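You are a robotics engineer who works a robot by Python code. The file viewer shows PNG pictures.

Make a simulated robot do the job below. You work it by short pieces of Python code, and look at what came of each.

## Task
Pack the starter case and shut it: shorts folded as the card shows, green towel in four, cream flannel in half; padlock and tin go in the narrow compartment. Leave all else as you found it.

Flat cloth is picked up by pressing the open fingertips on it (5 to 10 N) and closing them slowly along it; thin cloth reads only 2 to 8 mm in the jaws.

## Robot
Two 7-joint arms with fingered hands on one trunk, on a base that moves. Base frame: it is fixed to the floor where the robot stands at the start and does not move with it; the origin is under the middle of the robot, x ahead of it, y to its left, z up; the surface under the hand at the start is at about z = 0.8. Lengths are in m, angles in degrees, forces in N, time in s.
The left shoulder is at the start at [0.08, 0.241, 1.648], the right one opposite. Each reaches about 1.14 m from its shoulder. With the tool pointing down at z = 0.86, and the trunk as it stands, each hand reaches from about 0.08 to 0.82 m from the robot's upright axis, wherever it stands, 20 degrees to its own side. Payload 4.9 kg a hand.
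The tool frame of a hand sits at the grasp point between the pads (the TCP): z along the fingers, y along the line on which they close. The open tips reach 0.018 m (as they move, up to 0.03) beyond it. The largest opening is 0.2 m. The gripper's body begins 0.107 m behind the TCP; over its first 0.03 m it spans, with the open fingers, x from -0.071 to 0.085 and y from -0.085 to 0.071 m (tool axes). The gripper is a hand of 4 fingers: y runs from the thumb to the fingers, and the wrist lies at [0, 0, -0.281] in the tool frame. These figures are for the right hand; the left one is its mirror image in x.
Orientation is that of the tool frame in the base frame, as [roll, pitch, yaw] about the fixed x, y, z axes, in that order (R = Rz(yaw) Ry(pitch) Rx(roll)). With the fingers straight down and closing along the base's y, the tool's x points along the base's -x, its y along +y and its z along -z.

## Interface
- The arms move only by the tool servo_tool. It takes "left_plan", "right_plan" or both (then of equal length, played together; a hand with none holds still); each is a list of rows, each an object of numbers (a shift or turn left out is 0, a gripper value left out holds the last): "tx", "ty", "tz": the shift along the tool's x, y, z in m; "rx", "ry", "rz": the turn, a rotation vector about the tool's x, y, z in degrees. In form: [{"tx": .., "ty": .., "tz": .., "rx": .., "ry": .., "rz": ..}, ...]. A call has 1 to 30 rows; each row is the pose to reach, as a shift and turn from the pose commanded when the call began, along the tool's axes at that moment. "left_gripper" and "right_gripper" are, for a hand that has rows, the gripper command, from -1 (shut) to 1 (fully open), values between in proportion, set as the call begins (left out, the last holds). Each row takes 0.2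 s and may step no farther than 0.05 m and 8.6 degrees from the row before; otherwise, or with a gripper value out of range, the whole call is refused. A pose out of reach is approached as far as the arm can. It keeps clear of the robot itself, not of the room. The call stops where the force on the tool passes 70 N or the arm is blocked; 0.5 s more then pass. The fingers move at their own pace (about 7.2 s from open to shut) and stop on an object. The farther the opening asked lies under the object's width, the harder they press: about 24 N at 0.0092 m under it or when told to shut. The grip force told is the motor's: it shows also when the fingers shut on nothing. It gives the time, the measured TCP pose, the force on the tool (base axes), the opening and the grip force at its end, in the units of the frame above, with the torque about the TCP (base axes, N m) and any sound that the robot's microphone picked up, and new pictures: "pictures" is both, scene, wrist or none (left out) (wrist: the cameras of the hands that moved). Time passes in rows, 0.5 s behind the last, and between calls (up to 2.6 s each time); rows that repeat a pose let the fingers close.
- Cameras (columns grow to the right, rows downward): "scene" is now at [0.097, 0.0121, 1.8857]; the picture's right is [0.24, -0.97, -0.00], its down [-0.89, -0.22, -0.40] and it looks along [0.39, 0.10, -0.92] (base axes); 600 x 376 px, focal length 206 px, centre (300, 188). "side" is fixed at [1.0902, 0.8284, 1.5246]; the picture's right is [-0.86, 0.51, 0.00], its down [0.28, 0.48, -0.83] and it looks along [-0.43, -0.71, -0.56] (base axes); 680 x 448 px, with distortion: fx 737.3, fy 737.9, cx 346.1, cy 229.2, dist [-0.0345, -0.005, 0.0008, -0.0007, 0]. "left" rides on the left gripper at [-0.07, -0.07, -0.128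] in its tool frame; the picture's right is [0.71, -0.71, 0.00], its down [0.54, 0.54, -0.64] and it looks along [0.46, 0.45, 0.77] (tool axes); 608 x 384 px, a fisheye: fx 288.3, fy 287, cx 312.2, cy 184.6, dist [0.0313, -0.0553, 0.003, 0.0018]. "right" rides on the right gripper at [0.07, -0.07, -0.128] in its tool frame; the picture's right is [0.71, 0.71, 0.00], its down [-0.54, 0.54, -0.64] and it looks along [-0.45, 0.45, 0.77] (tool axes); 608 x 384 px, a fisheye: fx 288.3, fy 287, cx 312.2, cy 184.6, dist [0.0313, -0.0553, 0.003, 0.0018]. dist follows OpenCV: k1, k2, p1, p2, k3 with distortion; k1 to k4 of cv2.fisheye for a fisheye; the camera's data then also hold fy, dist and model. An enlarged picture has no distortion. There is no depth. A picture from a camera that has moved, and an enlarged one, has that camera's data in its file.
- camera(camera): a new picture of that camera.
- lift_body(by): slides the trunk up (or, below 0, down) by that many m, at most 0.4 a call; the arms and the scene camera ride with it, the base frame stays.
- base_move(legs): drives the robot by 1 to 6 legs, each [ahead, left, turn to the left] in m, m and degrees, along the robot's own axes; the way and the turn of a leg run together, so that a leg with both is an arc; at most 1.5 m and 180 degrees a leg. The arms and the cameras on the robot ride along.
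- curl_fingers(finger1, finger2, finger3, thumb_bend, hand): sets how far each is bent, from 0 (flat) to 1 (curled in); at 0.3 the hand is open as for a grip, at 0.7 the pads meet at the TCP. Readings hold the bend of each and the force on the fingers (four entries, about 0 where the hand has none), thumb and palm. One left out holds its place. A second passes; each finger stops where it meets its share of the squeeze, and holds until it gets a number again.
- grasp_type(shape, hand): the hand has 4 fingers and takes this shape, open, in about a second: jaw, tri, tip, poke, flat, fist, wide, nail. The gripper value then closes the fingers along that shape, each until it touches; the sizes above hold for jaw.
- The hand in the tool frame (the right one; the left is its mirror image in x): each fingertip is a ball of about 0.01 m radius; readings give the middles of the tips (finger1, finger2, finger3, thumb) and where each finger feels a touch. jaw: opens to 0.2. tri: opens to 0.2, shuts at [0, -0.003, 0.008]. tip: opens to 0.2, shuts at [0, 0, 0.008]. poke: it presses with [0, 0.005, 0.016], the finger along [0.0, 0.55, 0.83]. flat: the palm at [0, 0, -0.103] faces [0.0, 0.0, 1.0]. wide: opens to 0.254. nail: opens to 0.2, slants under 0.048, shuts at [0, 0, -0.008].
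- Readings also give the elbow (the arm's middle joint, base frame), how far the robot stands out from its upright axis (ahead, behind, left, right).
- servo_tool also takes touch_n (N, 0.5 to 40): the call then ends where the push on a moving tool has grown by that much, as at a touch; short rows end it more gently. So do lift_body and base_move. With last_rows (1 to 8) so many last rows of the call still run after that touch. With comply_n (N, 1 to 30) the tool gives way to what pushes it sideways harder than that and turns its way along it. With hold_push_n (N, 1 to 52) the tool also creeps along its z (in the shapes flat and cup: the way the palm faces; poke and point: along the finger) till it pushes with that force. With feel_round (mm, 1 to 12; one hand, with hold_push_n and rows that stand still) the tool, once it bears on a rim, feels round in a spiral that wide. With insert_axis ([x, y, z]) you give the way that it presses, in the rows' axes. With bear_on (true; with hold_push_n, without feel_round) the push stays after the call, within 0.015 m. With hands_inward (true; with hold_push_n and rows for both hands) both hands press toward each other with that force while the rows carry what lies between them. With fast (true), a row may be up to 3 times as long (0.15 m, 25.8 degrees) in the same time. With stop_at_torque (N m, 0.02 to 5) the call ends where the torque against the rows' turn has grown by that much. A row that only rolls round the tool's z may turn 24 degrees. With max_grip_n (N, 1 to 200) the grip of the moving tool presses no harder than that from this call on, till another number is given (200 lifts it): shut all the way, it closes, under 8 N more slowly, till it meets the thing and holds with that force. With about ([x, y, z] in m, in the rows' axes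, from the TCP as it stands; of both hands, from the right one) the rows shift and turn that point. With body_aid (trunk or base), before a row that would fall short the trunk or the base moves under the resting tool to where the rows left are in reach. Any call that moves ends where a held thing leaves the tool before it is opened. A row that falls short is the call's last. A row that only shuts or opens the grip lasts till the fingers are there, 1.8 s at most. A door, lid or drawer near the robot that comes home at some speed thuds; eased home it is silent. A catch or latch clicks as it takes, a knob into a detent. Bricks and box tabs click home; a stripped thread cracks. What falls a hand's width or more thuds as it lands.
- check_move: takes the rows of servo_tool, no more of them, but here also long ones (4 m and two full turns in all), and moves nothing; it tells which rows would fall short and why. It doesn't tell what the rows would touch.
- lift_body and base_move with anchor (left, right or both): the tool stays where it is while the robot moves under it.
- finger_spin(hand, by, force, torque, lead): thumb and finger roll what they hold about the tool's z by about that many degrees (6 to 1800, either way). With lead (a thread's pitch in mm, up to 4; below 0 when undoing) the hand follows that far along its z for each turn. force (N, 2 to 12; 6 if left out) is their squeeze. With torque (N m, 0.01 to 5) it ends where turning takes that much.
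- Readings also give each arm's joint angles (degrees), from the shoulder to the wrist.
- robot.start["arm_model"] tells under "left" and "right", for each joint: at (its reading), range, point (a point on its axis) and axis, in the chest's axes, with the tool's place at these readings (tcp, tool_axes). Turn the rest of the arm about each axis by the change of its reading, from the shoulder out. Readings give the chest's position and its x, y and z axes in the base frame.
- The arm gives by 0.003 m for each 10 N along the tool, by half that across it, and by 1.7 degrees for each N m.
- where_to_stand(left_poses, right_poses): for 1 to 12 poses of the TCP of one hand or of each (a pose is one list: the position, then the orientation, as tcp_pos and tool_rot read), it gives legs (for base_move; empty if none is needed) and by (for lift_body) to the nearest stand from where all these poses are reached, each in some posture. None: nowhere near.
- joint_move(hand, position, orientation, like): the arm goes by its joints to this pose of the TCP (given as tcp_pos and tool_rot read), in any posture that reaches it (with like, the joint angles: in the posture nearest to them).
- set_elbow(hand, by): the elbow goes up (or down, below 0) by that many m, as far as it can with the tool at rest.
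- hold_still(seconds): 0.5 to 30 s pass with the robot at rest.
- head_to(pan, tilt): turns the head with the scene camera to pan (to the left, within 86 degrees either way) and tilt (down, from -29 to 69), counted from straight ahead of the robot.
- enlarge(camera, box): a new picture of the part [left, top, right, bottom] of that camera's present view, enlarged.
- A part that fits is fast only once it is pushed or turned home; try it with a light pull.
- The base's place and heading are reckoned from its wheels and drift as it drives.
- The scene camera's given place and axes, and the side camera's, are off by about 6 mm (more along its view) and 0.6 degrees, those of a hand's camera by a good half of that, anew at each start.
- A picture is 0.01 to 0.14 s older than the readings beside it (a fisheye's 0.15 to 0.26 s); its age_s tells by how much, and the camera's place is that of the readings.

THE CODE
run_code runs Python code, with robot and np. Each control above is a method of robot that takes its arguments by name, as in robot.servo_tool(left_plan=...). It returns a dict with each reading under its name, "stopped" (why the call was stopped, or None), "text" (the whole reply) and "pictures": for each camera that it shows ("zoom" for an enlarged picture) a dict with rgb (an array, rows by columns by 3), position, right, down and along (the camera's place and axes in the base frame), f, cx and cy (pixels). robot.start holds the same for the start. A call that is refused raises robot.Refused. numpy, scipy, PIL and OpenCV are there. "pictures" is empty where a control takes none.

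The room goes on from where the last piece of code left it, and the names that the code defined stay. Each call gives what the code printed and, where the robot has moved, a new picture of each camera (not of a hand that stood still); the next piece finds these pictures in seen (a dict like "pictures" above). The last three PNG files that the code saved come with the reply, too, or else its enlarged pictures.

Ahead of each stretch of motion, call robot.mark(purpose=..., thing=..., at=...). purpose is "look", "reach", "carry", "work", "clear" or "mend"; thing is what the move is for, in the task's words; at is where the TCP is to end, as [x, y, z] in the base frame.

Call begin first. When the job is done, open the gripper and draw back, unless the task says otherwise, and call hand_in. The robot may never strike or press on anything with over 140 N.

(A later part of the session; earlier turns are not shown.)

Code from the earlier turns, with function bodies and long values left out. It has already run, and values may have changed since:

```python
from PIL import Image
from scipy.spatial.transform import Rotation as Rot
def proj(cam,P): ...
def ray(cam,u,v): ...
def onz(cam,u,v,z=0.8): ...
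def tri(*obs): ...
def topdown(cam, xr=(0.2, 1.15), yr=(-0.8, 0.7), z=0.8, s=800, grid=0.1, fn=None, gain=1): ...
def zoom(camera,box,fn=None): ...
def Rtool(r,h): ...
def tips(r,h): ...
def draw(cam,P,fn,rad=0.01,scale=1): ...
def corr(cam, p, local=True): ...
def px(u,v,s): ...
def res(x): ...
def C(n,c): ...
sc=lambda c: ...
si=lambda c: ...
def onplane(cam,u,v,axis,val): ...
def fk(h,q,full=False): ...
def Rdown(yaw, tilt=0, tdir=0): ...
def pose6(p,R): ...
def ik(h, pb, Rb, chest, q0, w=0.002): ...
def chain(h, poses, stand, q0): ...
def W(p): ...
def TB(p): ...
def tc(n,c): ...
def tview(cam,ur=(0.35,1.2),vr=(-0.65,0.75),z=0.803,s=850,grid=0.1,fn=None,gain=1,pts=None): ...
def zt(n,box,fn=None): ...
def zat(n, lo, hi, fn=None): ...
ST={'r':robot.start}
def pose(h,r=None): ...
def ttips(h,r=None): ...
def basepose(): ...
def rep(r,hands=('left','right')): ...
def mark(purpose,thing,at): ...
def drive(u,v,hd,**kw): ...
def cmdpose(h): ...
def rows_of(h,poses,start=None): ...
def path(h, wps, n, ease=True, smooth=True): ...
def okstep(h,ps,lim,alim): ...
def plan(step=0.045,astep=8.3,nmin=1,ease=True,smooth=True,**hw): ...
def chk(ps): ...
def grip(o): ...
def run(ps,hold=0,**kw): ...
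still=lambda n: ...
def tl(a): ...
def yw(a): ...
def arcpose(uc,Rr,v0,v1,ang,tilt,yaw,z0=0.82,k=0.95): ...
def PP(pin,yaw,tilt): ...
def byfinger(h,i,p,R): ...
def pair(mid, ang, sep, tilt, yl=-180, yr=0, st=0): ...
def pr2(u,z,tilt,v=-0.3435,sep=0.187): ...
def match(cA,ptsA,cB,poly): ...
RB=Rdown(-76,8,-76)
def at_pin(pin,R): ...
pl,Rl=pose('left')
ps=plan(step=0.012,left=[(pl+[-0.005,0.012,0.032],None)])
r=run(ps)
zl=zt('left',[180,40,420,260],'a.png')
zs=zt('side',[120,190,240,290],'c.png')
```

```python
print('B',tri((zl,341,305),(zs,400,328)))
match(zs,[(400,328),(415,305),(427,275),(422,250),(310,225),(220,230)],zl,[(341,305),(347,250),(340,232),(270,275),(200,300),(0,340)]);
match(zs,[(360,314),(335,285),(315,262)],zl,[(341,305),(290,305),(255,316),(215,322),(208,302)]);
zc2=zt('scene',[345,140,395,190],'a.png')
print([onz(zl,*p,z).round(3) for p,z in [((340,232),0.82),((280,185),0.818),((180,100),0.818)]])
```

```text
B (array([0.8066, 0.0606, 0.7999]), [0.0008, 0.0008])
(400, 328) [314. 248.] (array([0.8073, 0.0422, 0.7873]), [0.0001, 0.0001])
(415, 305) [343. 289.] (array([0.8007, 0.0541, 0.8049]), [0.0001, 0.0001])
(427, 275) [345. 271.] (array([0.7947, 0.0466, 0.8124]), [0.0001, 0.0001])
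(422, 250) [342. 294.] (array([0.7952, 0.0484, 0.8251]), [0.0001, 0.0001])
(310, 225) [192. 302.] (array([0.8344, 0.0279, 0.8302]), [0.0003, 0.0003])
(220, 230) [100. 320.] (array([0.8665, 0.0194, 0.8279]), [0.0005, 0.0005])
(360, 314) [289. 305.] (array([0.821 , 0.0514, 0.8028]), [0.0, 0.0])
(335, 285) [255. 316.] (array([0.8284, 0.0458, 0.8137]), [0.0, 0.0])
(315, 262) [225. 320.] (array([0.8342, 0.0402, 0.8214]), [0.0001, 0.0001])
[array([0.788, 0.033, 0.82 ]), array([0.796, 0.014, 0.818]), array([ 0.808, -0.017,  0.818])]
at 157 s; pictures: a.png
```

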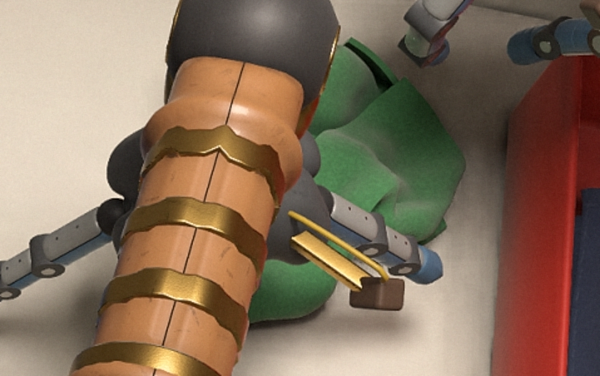

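```python
mark('mend','green towel',[0.80,0.026,0.826])
RB=Rdown(-40,5,-40)
ps=plan(nmin=9,left=[at_pin([0.798,0.032,0.856],RB)+(0.6,),at_pin([0.799,0.028,0.852],RB)+(1,)]);c=chk(ps);r=run(ps,left_gripper=grip(0.048))
ps=plan(step=0.015,left=[at_pin([0.7985,0.026,0.816],RB)]);r=run(ps)
zl=zt('left',[180,40,420,260],'a.png');zs=zt('side',[120,190,240,290],'b.png')
```

```text
9 rows: every row is in reach
left fingertips at the last pose, as now bent (base frame): [[0.854, -0.309, 0.882], [0.784, -0.187, 0.851], [0.696, -0.075, 0.856], [0.771, -0.196, 0.852]]
t 159.2 stopped None base [0.206 0.204 0.2  ] chest z 1.5468
  left [0.7979 0.0283 0.8604] z [ 0.07 -0.05 -1.  ] y [0.64 0.77 0.  ] F [0.3 1.2 0.7] open 0.0482 grip 0.0 ff [0.0, 0.0, 0.0, 0.0, 0.0, 0.0] q [-80, 46, 84, 70, -44, -76, 58] elb [0.38 0.13 1.24]
  > left joints allow a turn about the tool's z of: [250.0, -130.0]
t 160.2 stopped None base [0.206 0.204 0.2  ] chest z 1.5468
  left [0.798  0.0263 0.8237] z [ 0.07 -0.06 -1.  ] y [ 0.65  0.76 -0.  ] F [ 1.8 -0.5  1.9] open 0.0482 grip 0.2 ff [0.0, 0.0, 0.1, 0.0, 0.1, 0.0] q [-78, 45, 84, 65, -43, -72, 59] elb [0.39 0.14 1.23]
  > left joints allow a turn about the tool's z of: [250.0, -120.0]
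at 160 s; pictures: scene, left, side, a.png, b.png
```

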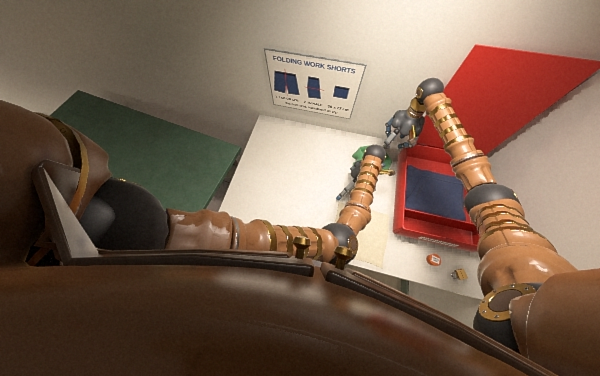

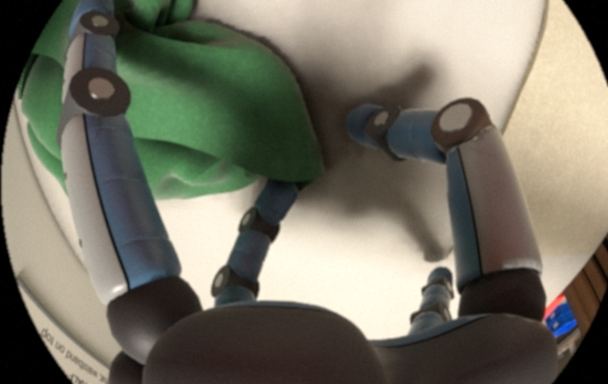

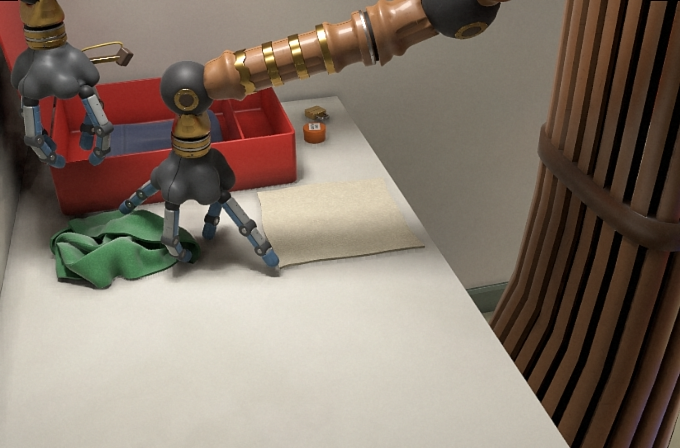

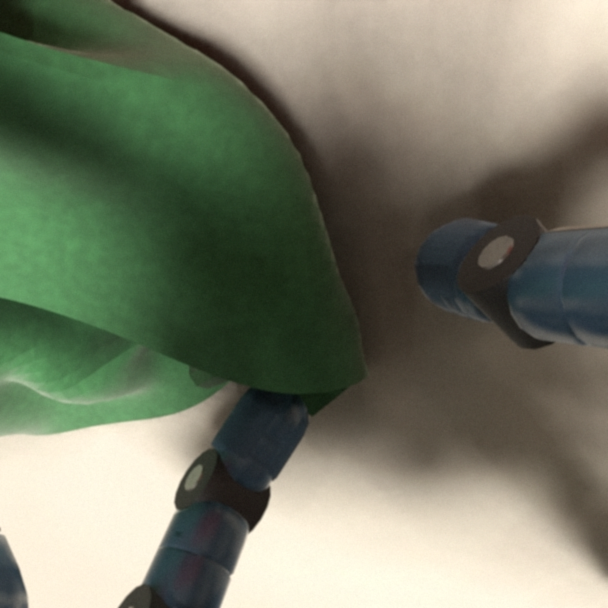

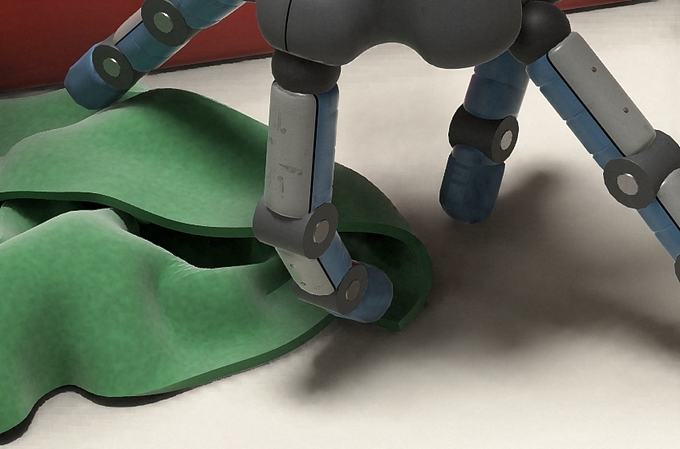

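```python
ps=plan(nmin=2,left=[at_pin([0.799,0.025,0.818],RB)]);r=run(ps,hold=6,left_gripper=-1)
print(r['left_fingertips'])
zl=zt('left',[180,40,420,260],'a.png');zs=zt('side',[120,190,240,290],'b.png')
```

```text
t 162.3 stopped None base [0.206 0.204 0.2  ] chest z 1.5469
  left [0.7988 0.0251 0.8268] z [ 0.07 -0.06 -1.  ] y [ 0.64  0.77 -0.  ] F [1.1 0.3 2.6] open 0.0 grip 20.8 ff [0.0, 0.0, 0.0, 0.0, 0.0, 0.0] q [-78, 45, 84, 65, -43, -72, 59] elb [0.39 0.14 1.23]
  > left joints allow a turn about the tool's z of: [250.0, -120.0]
[[-0.1456, 0.0002, -0.0145], [0.0, 0.0105, 0.0134], [0.1459, 0.0, -0.014], [0.0005, -0.0107, 0.0117]]
at 162 s; pictures: scene, left, side, a.png, b.png
```

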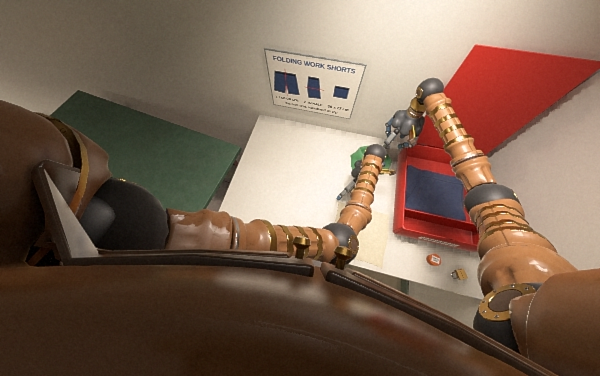

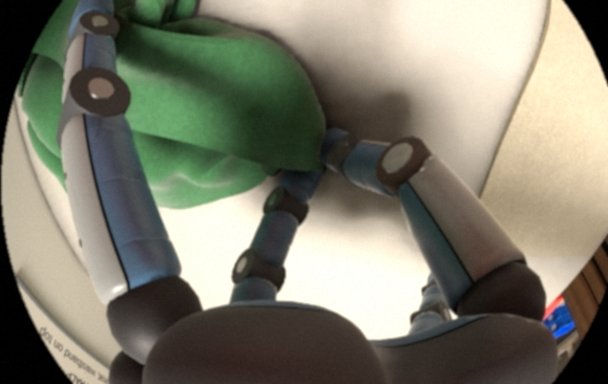

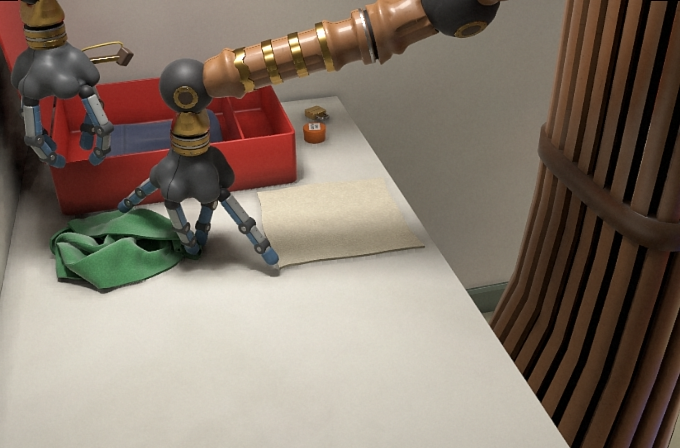

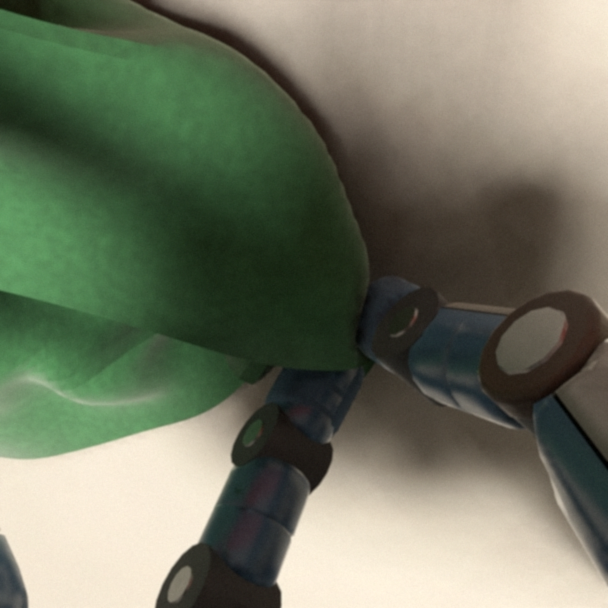

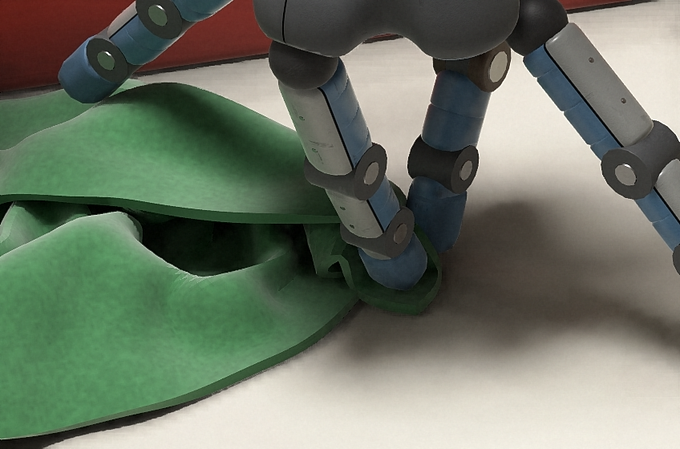

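```python
mark('work','green towel',[0.76,0.25,1.3])
ps=plan(step=0.03,left=[([0.797,0.04,0.875],None,0.3),([0.79,0.17,1.0],Rdown(-70,12,0),1)]);c=chk(ps);r=run(ps)
print(r['left_fingertips'])
zs=zt('side',[20,60,300,330],'b.png');zc2=zt('scene',[290,100,420,215],'a.png')
```

```text
11 rows: every row is in reach
left fingertips at the last pose, as now bent (base frame): [[0.813, -0.199, 1.022], [0.819, -0.054, 0.989], [0.795, 0.092, 1.003], [0.798, -0.056, 0.986]]
t 165.0 stopped None base [0.206 0.204 0.2  ] chest z 1.5469
  left [0.79   0.1698 1.0001] z [ 0.21 -0.   -0.98] y [0.92 0.34 0.19] F [ 1.4 -0.3 -1.6] open 0.0 grip 23.8 ff [0.0, 0.0, 0.0, 0.1, 0.0, 0.0] q [-91, 35, 82, 106, -36, -95, 18] elb [0.32 0.18 1.19]
  > left joints allow a turn about the tool's z of: [210.0, -170.0]
[[-0.1148, -0.0003, 0.0062], [0.0007, 0.0093, 0.0126], [0.1149, 0.0001, 0.0056], [-0.0005, -0.006, 0.0087]]
at 165 s; pictures: scene, left, side, b.png, a.png
```

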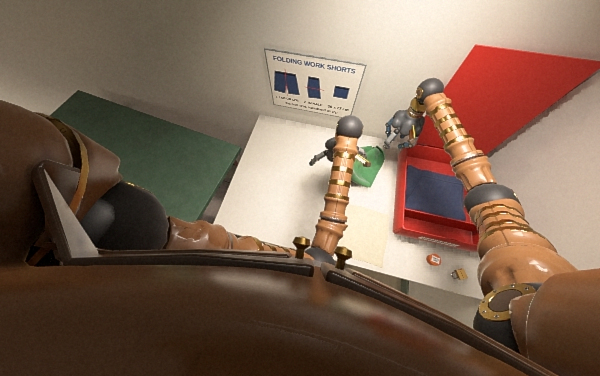

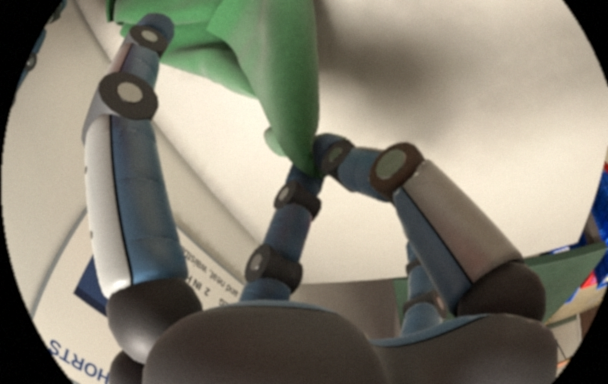

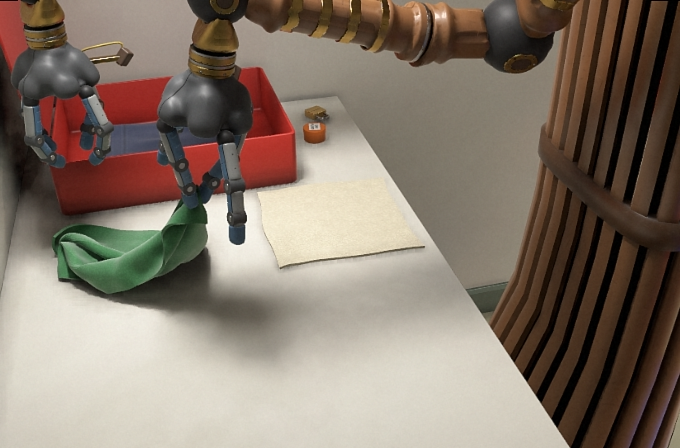

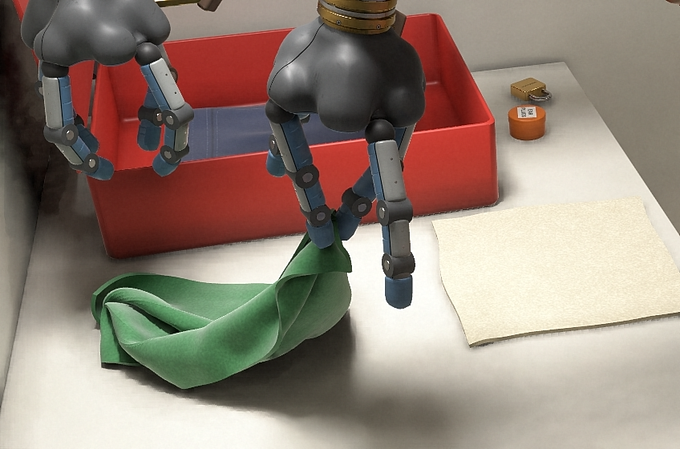

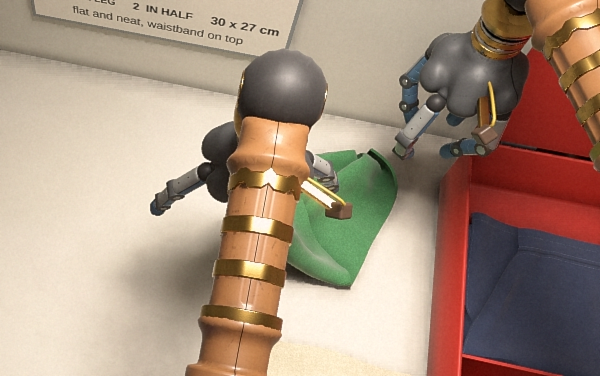

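```python
r=rep(robot.lift_body(by=0.25))
print(r['left_fingertips'])
zs=zt('side',[20,0,340,330],'b.png');zc2=zt('scene',[290,100,420,215],'a.png')
```

```text
t 169.3 stopped None base [0.206 0.204 0.2  ] chest z 1.7961
  left [0.7911 0.1696 1.2495] z [ 0.21  0.   -0.98] y [0.92 0.34 0.19] F [ 1.4  0.4 -0.4] open 0.0 grip 23.7 ff [0.0, 0.1, 0.0, 0.1, 0.0, 0.0] q [-91, 36, 82, 106, -37, -95, 17] elb [0.32 0.18 1.44]
  right [ 0.9758 -0.0757  1.2238] z [ 0. -0. -1.] y [ 0.64  0.77 -0.  ] F [ 0.5 -0.1  0. ] open 0.0422 grip 0.0 ff [0.1, 0.1, 0.1, 0.1, 0.0, 0.1] q [39, 50, -70, 73, 46, -93, -24] elb [ 0.58 -0.22  1.52]
[[-0.1148, -0.0003, 0.0062], [0.0007, 0.0093, 0.0126], [0.1149, 0.0001, 0.0056], [-0.0005, -0.006, 0.0087]]
at 170 s; pictures: scene, right, left, side, b.png, a.png
```

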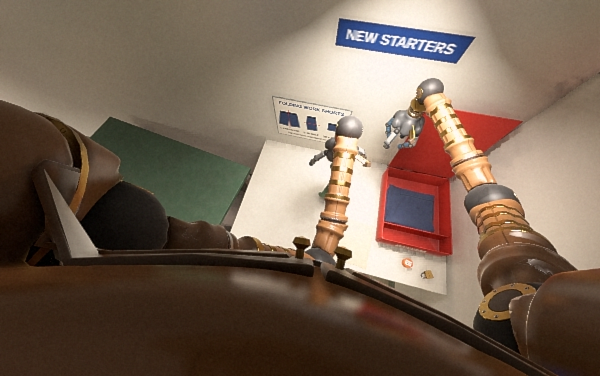

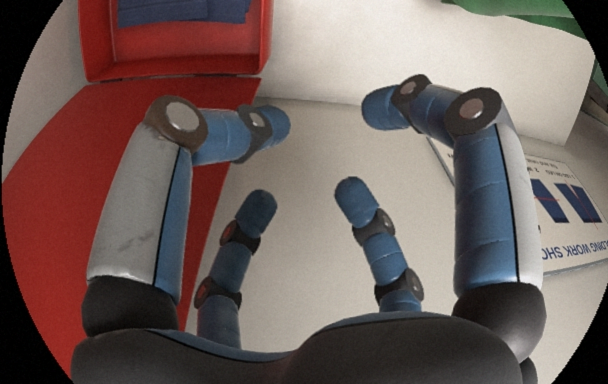

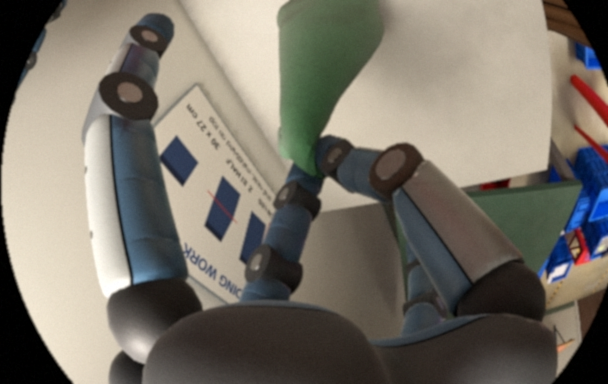

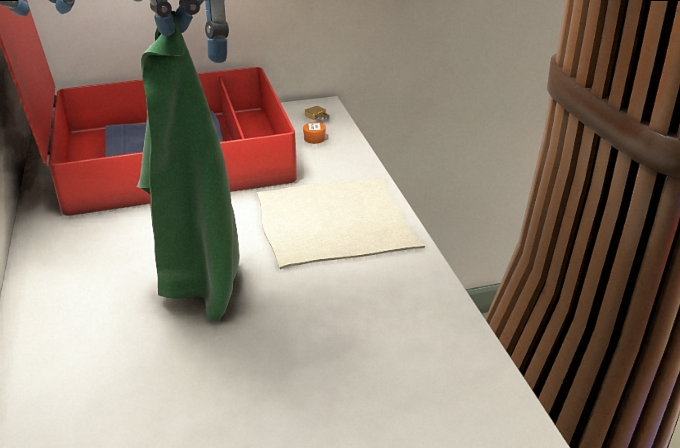

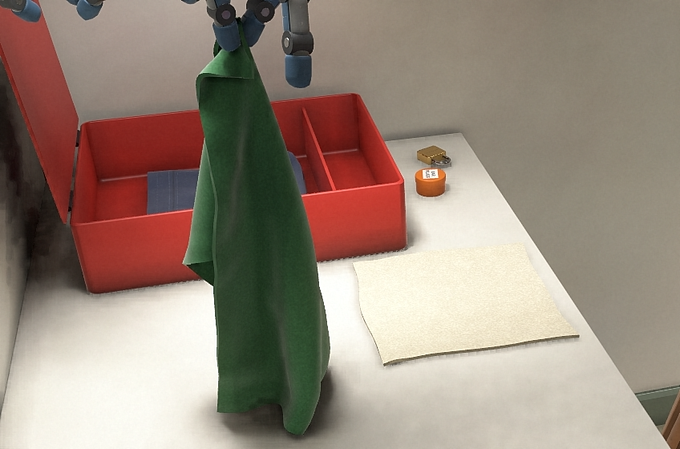

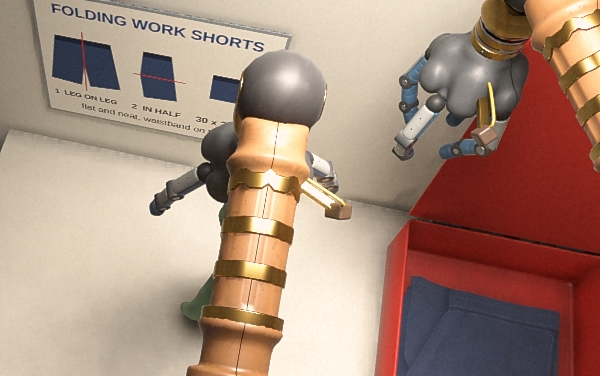

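```python
zs=zt('side',[90,10,290,330],'a.png');zs2=zt('side',[110,130,200,220],'b.png')
cr=tc('right',robot.camera(camera='right')['pictures']['right']);cl=tc('left',robot.camera(camera='left')['pictures']['left'])
zl=zoom('left',[220,0,420,200]);zr=zoom('right',[420,0,600,120])
Image.fromarray(np.hstack([zl['rgb'],zr['rgb']])).save('c.png')
for v in (0.15,0.1,0.05):
    d=ray(zs,*proj(zs,onz(tc('side',seen['side']),137,186,1.0)));print(v,(zs['position']+d*(v-zs['position'][1])/d[1]).round(3))
```

```text
0.15 [0.87  0.15  1.008]
0.1 [0.872 0.1   0.98 ]
0.05 [0.875 0.05  0.953]
at 173 s; pictures: a.png, b.png, c.png
```

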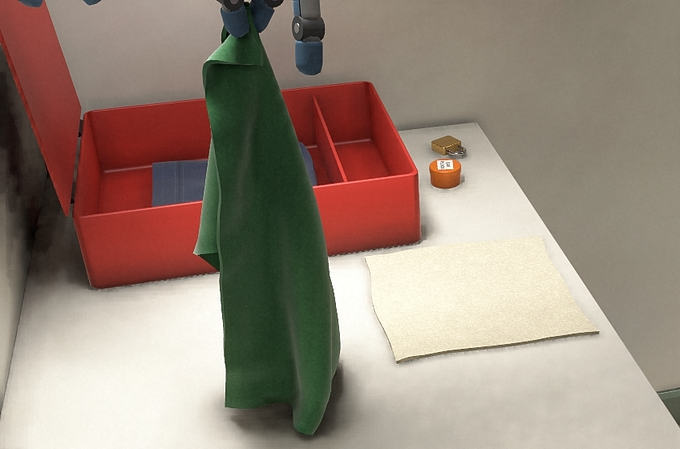

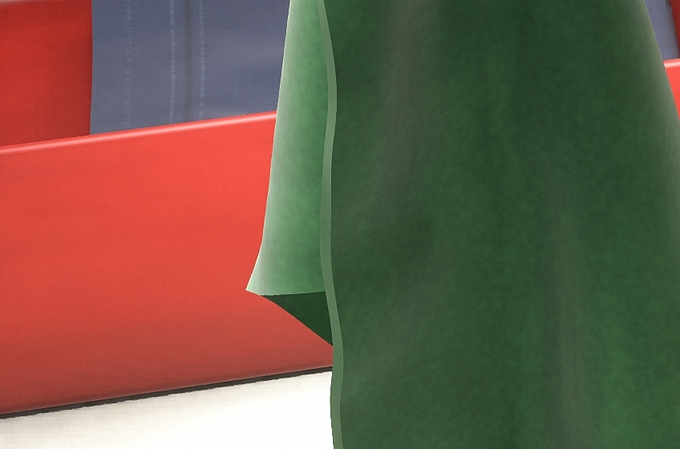

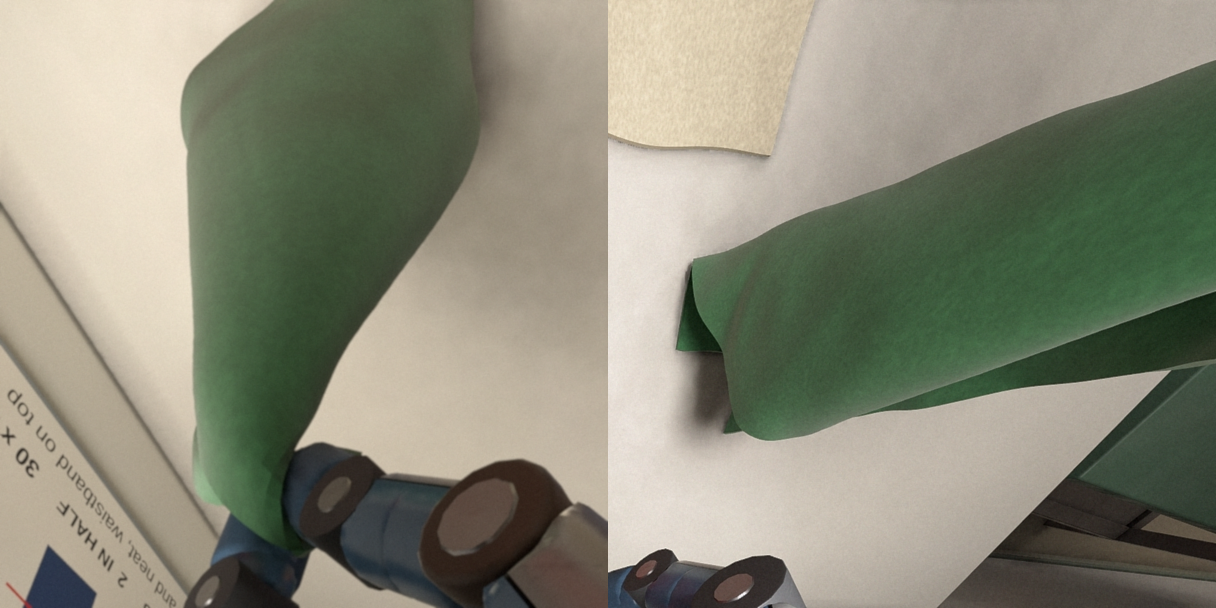

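```python
b=basepose()
def tryik(h,poses,cz,q0=None,b=None):
    b=basepose() if b is None else b
    Rb=Rot.from_euler('z',b[2],degrees=True).as_matrix();q=np.array(q0 if q0 is not None else ST['r'][h+'_joint angles'],float)
    for p,R in poses:
        q,e,a=ik(h,Rb.T@(np.array(p)-np.array([b[0],b[1],cz]))-[0.006,0,0],Rb.T@R,None,q)
        print(cz,h,np.round(p,2),q.round(0),round(e,3),round(a,1),(Rb@fk(h,q,True)[2][3]+[b[0],b[1],cz]).round(2))
for cz in (1.70,1.64):
    tryik('left',[([0.80,0.25,1.3],Rdown(-130,20,0)),([0.85,0.36,1.35],Rdown(-200,30,0)),([0.8,0.55,1.2],Rdown(-245,20,0)),([0.55,0.55,1.1],Rdown(-245,20,0))],cz)
    tryik('right',[([0.85,0.05,1.05],Rdown(-85,40,50)),([0.745,0.2,0.94],Rdown(-130,82,50)),([0.85,0.32,0.93],Rdown(-130,85,50)),([0.8,0.12,1.2],Rdown(-90,20,0))],cz)
```

```text
1.7 left [0.8  0.25 1.3 ] [ -78.   28.   63.  123.  -32. -112.  -46.] 0.0 0.0 [0.37 0.23 1.31]
1.7 left [0.85 0.36 1.35] [ -55.   22.   50.  129.  -20. -111. -120.] 0.0 0.0 [0.42 0.31 1.3 ]
1.7 left [0.8  0.55 1.2 ] [ -25.    5.   40.  122.    2. -106. -170.] 0.0 0.0 [0.35 0.44 1.26]
1.7 left [0.55 0.55 1.1 ] [  -9.  -39.   22.  137.   15.  -81. -160.] 0.0 0.0 [0.04 0.5  1.33]
1.7 right [0.85 0.05 1.05] [ 58.  -1. -50.  98.  33. -76. -15.] 0.0 0.0 [ 0.32 -0.03  1.25]
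1.7 right [0.74 0.2  0.94] [ 81. -21. -45.  64.  74. -74. -39.] 0.0 0.0 [0.29 0.1  1.27]
1.7 right [0.85 0.32 0.93] [105. -18. -90.  47.  91. -54. -46.] 0.018 2.7 [0.36 0.09 1.28]
1.7 right [0.8  0.12 1.2 ] [  94.  -15. -106.  120.  -18. -103.    2.] 0.0 0.0 [0.33 0.09 1.27]
1.64 left [0.8  0.25 1.3 ] [ -77.   40.   65.  125.  -43. -113.  -57.] 0.0 0.0 [0.38 0.16 1.31]
1.64 left [0.85 0.36 1.35] [ -61.   37.   59.  131.  -34. -113. -135.] 0.0 0.0 [0.45 0.21 1.3 ]
1.64 left [0.8  0.55 1.2 ] [  62.   13.  -53.  126.   14. -113. -155.] 0.0 0.1 [0.37 0.54 1.21]
1.64 left [0.55 0.55 1.1 ] [   7.  -33.   15.  145.   14.  -93. -170.] 0.0 0.0 [0.07 0.43 1.24]
1.64 right [0.85 0.05 1.05] [ 58.  -0. -51. 106.  33. -83. -10.] 0.0 0.0 [ 0.32 -0.04  1.19]
1.64 right [0.74 0.2  0.94] [ 74. -26. -39.  79.  70. -76. -30.] 0.0 0.0 [0.26 0.13 1.23]
1.64 right [0.85 0.32 0.93] [105. -30. -67.  56.  66. -68. -41.] 0.0 0.0 [0.37 0.16 1.25]
1.64 right [0.8  0.12 1.2 ] [  95.  -32. -100.  124.  -32. -104.  -15.] 0.0 0.0 [0.34 0.2  1.26]
at 173 s; pictures: none, as the robot has not moved
```

```python
mark('reach','green towel',[0.82,0.22,0.95])
r=rep(robot.lift_body(by=-0.11,anchor='left'))
robot.curl_fingers(finger1=0.0,hand='right')
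LW=[([0.81,0.23,1.31],Rdown(-130,22,-10),0.5),([0.85,0.29,1.36],Rdown(-190,35,-15),1)]
RW=[([0.87,-0.03,1.09],Rdown(-75,32,60),0.45),([0.765,0.10,0.985],Rdown(-120,75,60),1)]
ps=plan(left=LW,right=RW,nmin=20);c=chk(ps)
```

```text
t 175.3 stopped None base [0.206 0.204 0.2  ] chest z 1.6865
  left [0.7903 0.17   1.2509] z [ 0.21  0.   -0.98] y [0.92 0.34 0.2 ] F [ 0.7 -0.1 -0.4] open 0.0 grip 24.1 ff [0.0, 0.0, 0.0, 0.0, 0.0, 0.0] q [-86, 42, 74, 113, -45, -106, 11] elb [0.35 0.14 1.36]
  right [ 0.9751 -0.0748  1.1152] z [ 0. -0. -1.] y [0.64 0.77 0.  ] F [-0.3 -1.8  0.6] open 0.0422 grip 0.1 ff [0.1, 0.1, 0.1, 0.1, 0.0, 0.1] q [39, 50, -70, 73, 46, -93, -24] elb [ 0.58 -0.22  1.41]
20 rows: every row is in reach
left fingertips at the last pose, as now bent (base frame): [[0.814, 0.083, 1.288], [0.9, 0.032, 1.349], [0.985, 0.003, 1.42], [0.904, 0.047, 1.351]]
right fingertips at the last pose, as now bent (base frame): [[0.785, -0.093, 1.108], [0.791, -0.131, 0.983], [0.76, -0.117, 0.937], [0.746, -0.085, 0.983]]
at 177 s; pictures: scene, right, side
```

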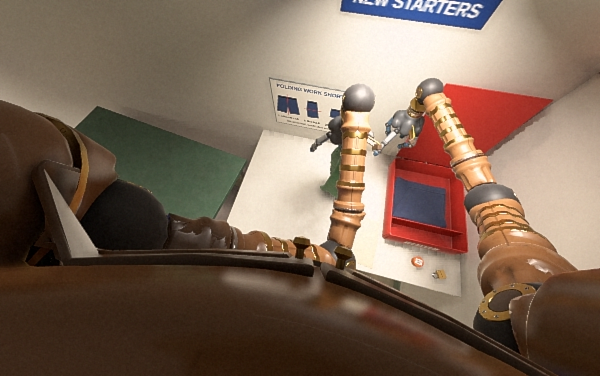

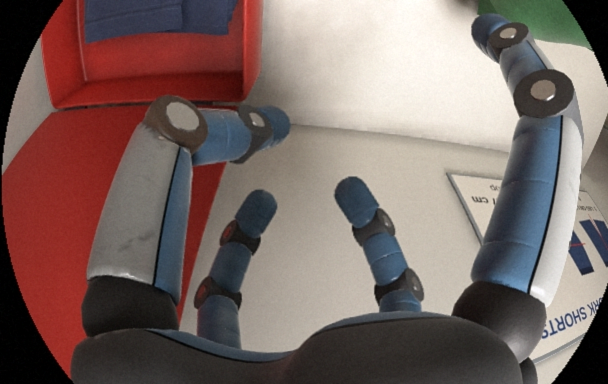

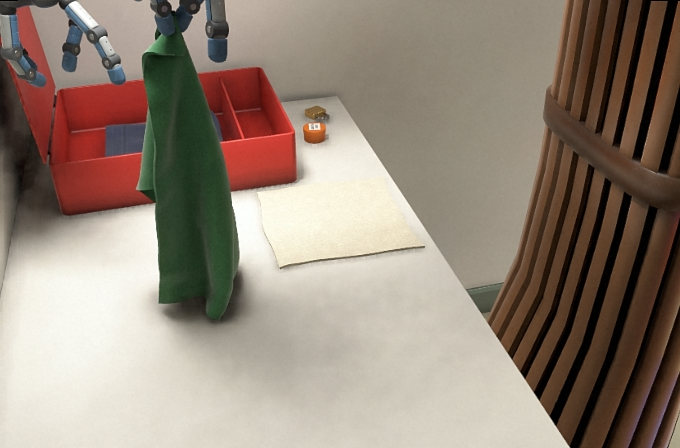

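```python
r=run(ps,hold=2)
print(r['left_fingertips'],r['right_fingertips'])
zs=zt('side',[60,0,340,330],'a.png');zc2=zt('scene',[280,90,420,215],'b.png')
```

```text
t 182.1 stopped None base [0.206 0.204 0.2  ] chest z 1.6864
  left [0.8498 0.2895 1.3594] z [ 0.55 -0.15 -0.82] y [-0.19 -0.98  0.05] F [ 0.8  0.  -0.6] open 0.0 grip 24.0 ff [0.1, 0.0, 0.0, 0.1, 0.0, 0.1] q [-67, 28, 60, 131, -17, -108, -109] elb [0.4  0.25 1.3 ]
  right [0.7642 0.1016 0.9853] z [ 0.49  0.84 -0.26] y [ 0.86 -0.5   0.  ] F [-1.9 -0.3 -1.8] open 0.1296 grip 0.1 ff [0.0, 0.0, 0.1, 0.0, 0.0, 0.0] q [86, -16, -49, 78, 63, -87, -22] elb [0.31 0.06 1.25]
  > left joints allow a turn about the tool's z of: [80.0, -270.0]
  > right joints allow a turn about the tool's z of: [130.0, -150.0]
[[-0.1148, -0.0003, 0.0062], [-0.0002, 0.0101, 0.0131], [0.1149, 0.0001, 0.0056], [-0.0002, -0.0042, 0.0078]] [[0.139, 0.0003, -0.0104], [0.0001, 0.0317, 0.0075], [-0.0489, -0.0004, 0.0078], [0.0003, -0.0316, 0.008]]
at 182 s; pictures: scene, right, left, side, a.png, b.png
```

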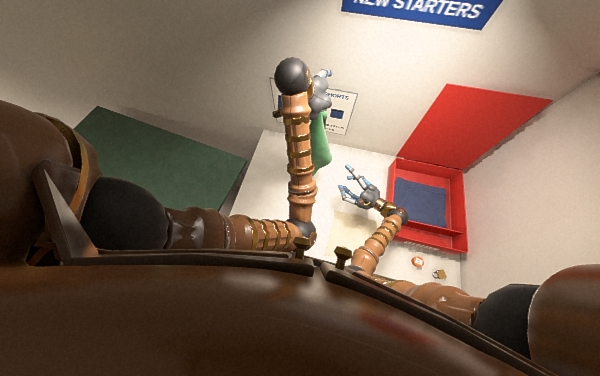

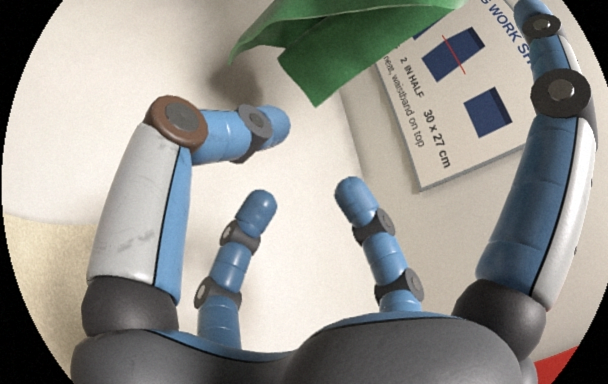

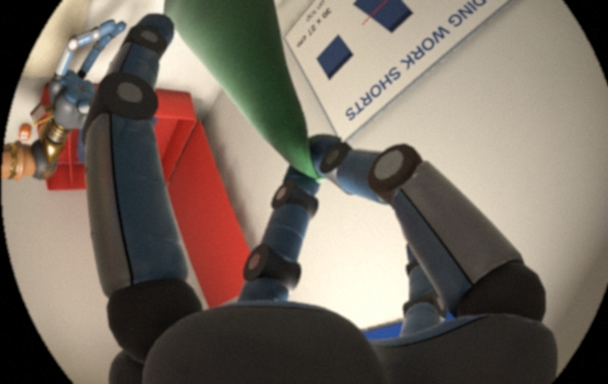

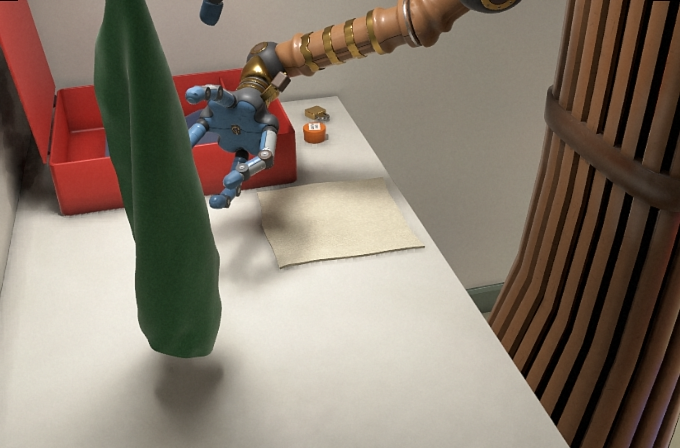

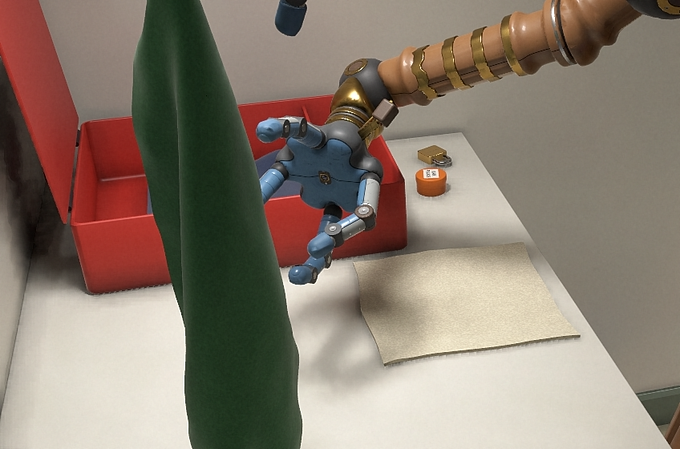

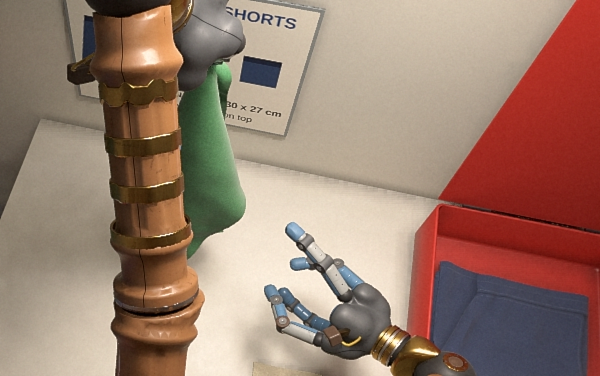

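```python
cr1=tc('right',robot.camera(camera='right')['pictures']['right'])
zr1=zt('right',[210,0,470,130],'a.png')
print(cr1['position'])
for z in (0.92,0.94,0.96): print('C',onz(cr1,316,107,z).round(3),'other',onz(cr1,278,58,z).round(3))
for z in (0.85,0.88,0.9): print('D',onz(cr1,228,63,z).round(3))
for z in (1.04,1.06,1.08): print('flute',onz(cr1,463,3,z).round(3))
zl=zt('left',[130,0,380,200],'b.png')
zc2=zt('scene',[300,120,350,185],'c.png')
```

```text
[0.65156683 0.04670545 1.0857    ]
C [0.868 0.223 0.92 ] other [0.823 0.277 0.92 ]
C [0.842 0.202 0.94 ] other [0.802 0.25  0.94 ]
C [0.816 0.181 0.96 ] other [0.782 0.222 0.96 ]
D [0.802 0.321 0.85 ]
D [0.783 0.286 0.88 ]
D [0.77  0.263 0.9  ]
flute [ 0.254 -0.291  1.04 ]
flute [ 0.428 -0.143  1.06 ]
flute [0.602 0.005 1.08 ]
at 185 s; pictures: a.png, b.png, c.png
```

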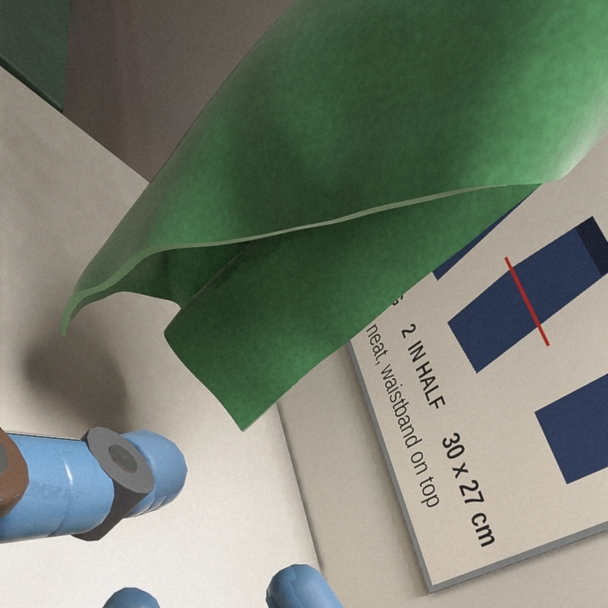

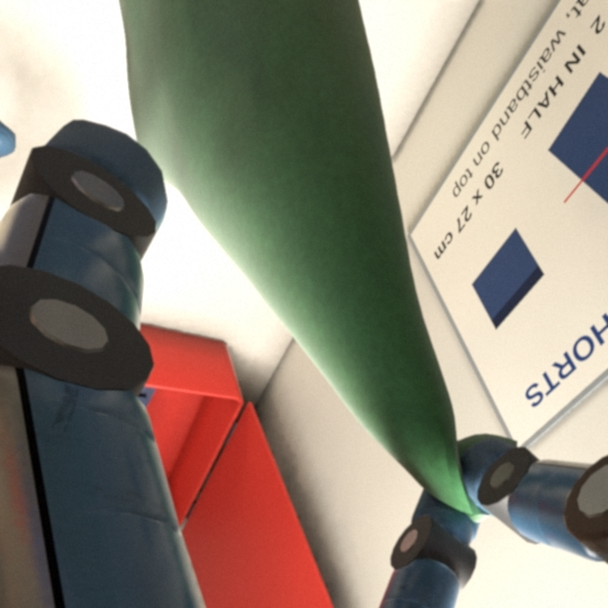

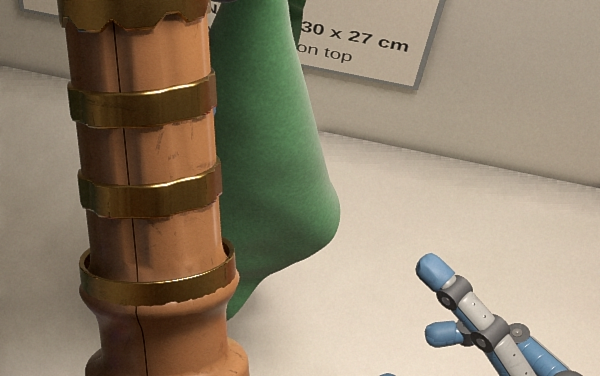

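```python
ps=plan(step=0.025,right=[([0.845,0.15,0.95],Rdown(-110,76,70))]);c=chk(ps);r=run(ps,hold=2)
cr2=tc('right',robot.camera(camera='right')['pictures']['right'])
zr2=zt('right',[210,0,470,160],'a.png')
zs=zt('side',[100,150,300,380],'b.png')
```

```text
5 rows: every row is in reach
right fingertips at the last pose, as now bent (base frame): [[0.868, -0.07, 1.088], [0.884, -0.102, 0.948], [0.852, -0.092, 0.901], [0.833, -0.064, 0.948]]
t 186.6 stopped None base [0.207 0.204 0.2  ] chest z 1.6866
  right [0.8452 0.1501 0.9499] z [ 0.33  0.91 -0.24] y [ 0.94 -0.34 -0.  ] F [-1.3 -0.2 -0.6] open 0.1296 grip 0.1 ff [0.0, 0.0, 0.0, 0.1, 0.0, 0.0] q [51, 20, -72, 50, 115, -59, -29] elb [ 0.42 -0.14  1.27]
  > right joints allow a turn about the tool's z of: [210.0, -140.0]
at 187 s; pictures: scene, right, side, a.png, b.png
```

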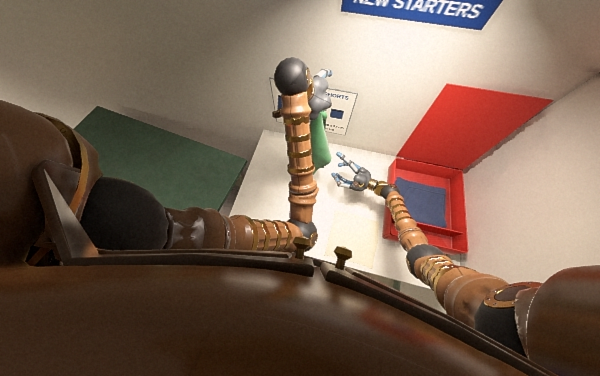

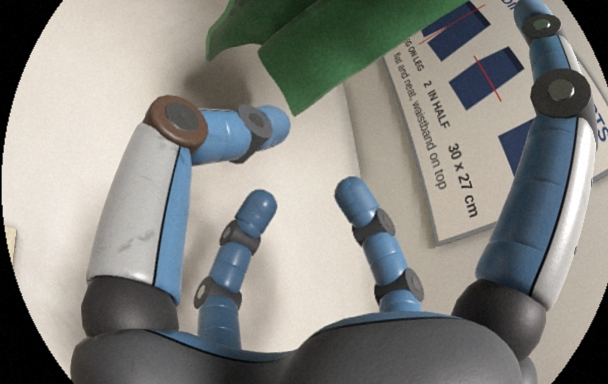

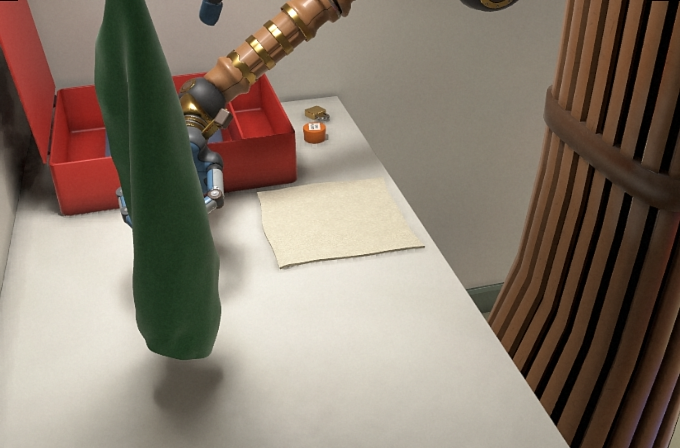

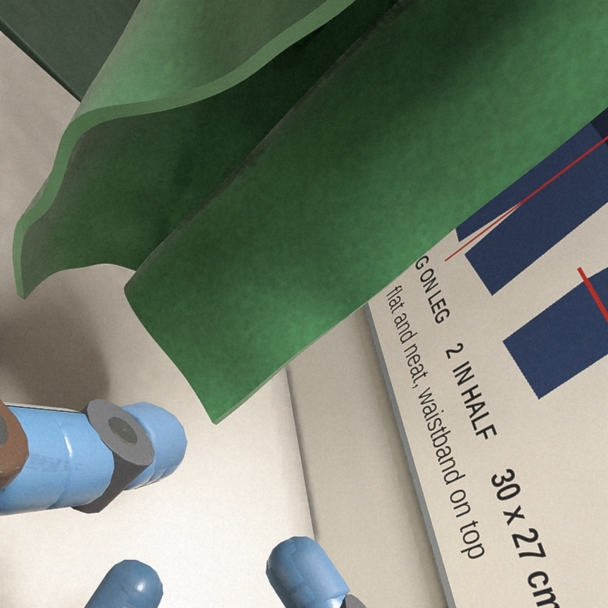

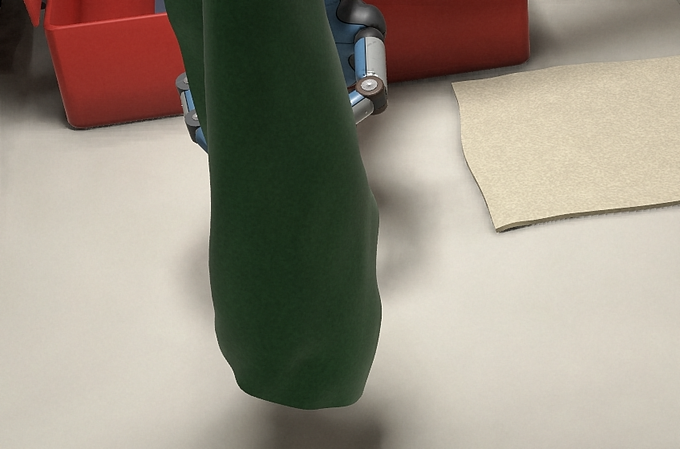

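```python
print('C',tri((zr1,243,431),(zr2,215,423)))
print('D',tri((zr1,64,335),(zr2,22,298)))
print('fold',tri((zr1,164,334),(zr2,124,291)))
match(zr2,[(195,385),(170,350),(145,322)],zr1,[(243,431),(215,392),(190,367),(164,334)]);
match(zr2,[(290,366),(380,292),(480,213),(600,115)],zr1,[(243,431),(310,370),(400,297),(480,235),(540,185)]);
```

```text
C (array([0.8708, 0.2231, 0.9253]), [0.0006, 0.0006])
D (array([0.8119, 0.3371, 0.8407]), [0.0007, 0.0007])
fold (array([0.831 , 0.2848, 0.9149]), [0.0005, 0.0005])
(195, 385) [224. 405.] (array([0.8616, 0.2401, 0.9236]), [0.0, 0.0])
(170, 350) [201. 378.] (array([0.8532, 0.2604, 0.9178]), [0.0, 0.0])
(145, 322) [189. 366.] (array([0.8312, 0.251 , 0.9293]), [0.0, 0.0])
(290, 366) [293. 385.] (array([0.8866, 0.2405, 0.9574]), [0.0003, 0.0003])
(380, 292) [355. 334.] (array([0.8882, 0.244 , 1.0012]), [0.0, 0.0])
(480, 213) [420. 282.] (array([0.8898, 0.246 , 1.0394]), [0.0, 0.0])
(600, 115) [490. 227.] (array([0.8854, 0.2421, 1.0745]), [0.0002, 0.0002])
at 187 s; pictures: none, as the robot has not moved
```

```python
RC=Rdown(-98,67,82)@Rot.from_euler('z',21,degrees=True).as_matrix()
ps=plan(step=0.02,right=[at_pin([0.868,0.195,0.955],RC)+(0.6,),at_pin([0.868,0.249,0.947],RC)+(1,)]);c=chk(ps)
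if 'every row' in c['text']: r=run(ps,hold=1)
print(ttips('right').round(3))
zr3=zt('right',[190,20,450,240],'a.png')
```

```text
8 rows: every row is in reach
right fingertips at the last pose, as now bent (base frame): [[0.963, 0.011, 1.073], [0.928, -0.017, 0.936], [0.88, -0.01, 0.905], [0.878, 0.016, 0.957]]
t 190.0 stopped None base [0.206 0.204 0.2  ] chest z 1.6867
  right [0.8671 0.2417 0.9498] z [ 0.13  0.91 -0.39] y [ 0.91 -0.27 -0.33] F [-0.4 -0.1 -1.3] open 0.1296 grip 0.1 ff [0.1, 0.0, 0.1, 0.0, 0.1, 0.0] q [30, 30, -74, 45, 117, -53, -2] elb [ 0.51 -0.12  1.3 ]
  > right joints allow a turn about the tool's z of: [190.0, -170.0]
[[0.922 0.276 1.073]
 [0.897 0.24  0.937]
 [0.848 0.234 0.905]
 [0.84  0.257 0.957]]
at 190 s; pictures: scene, right, side, a.png
```

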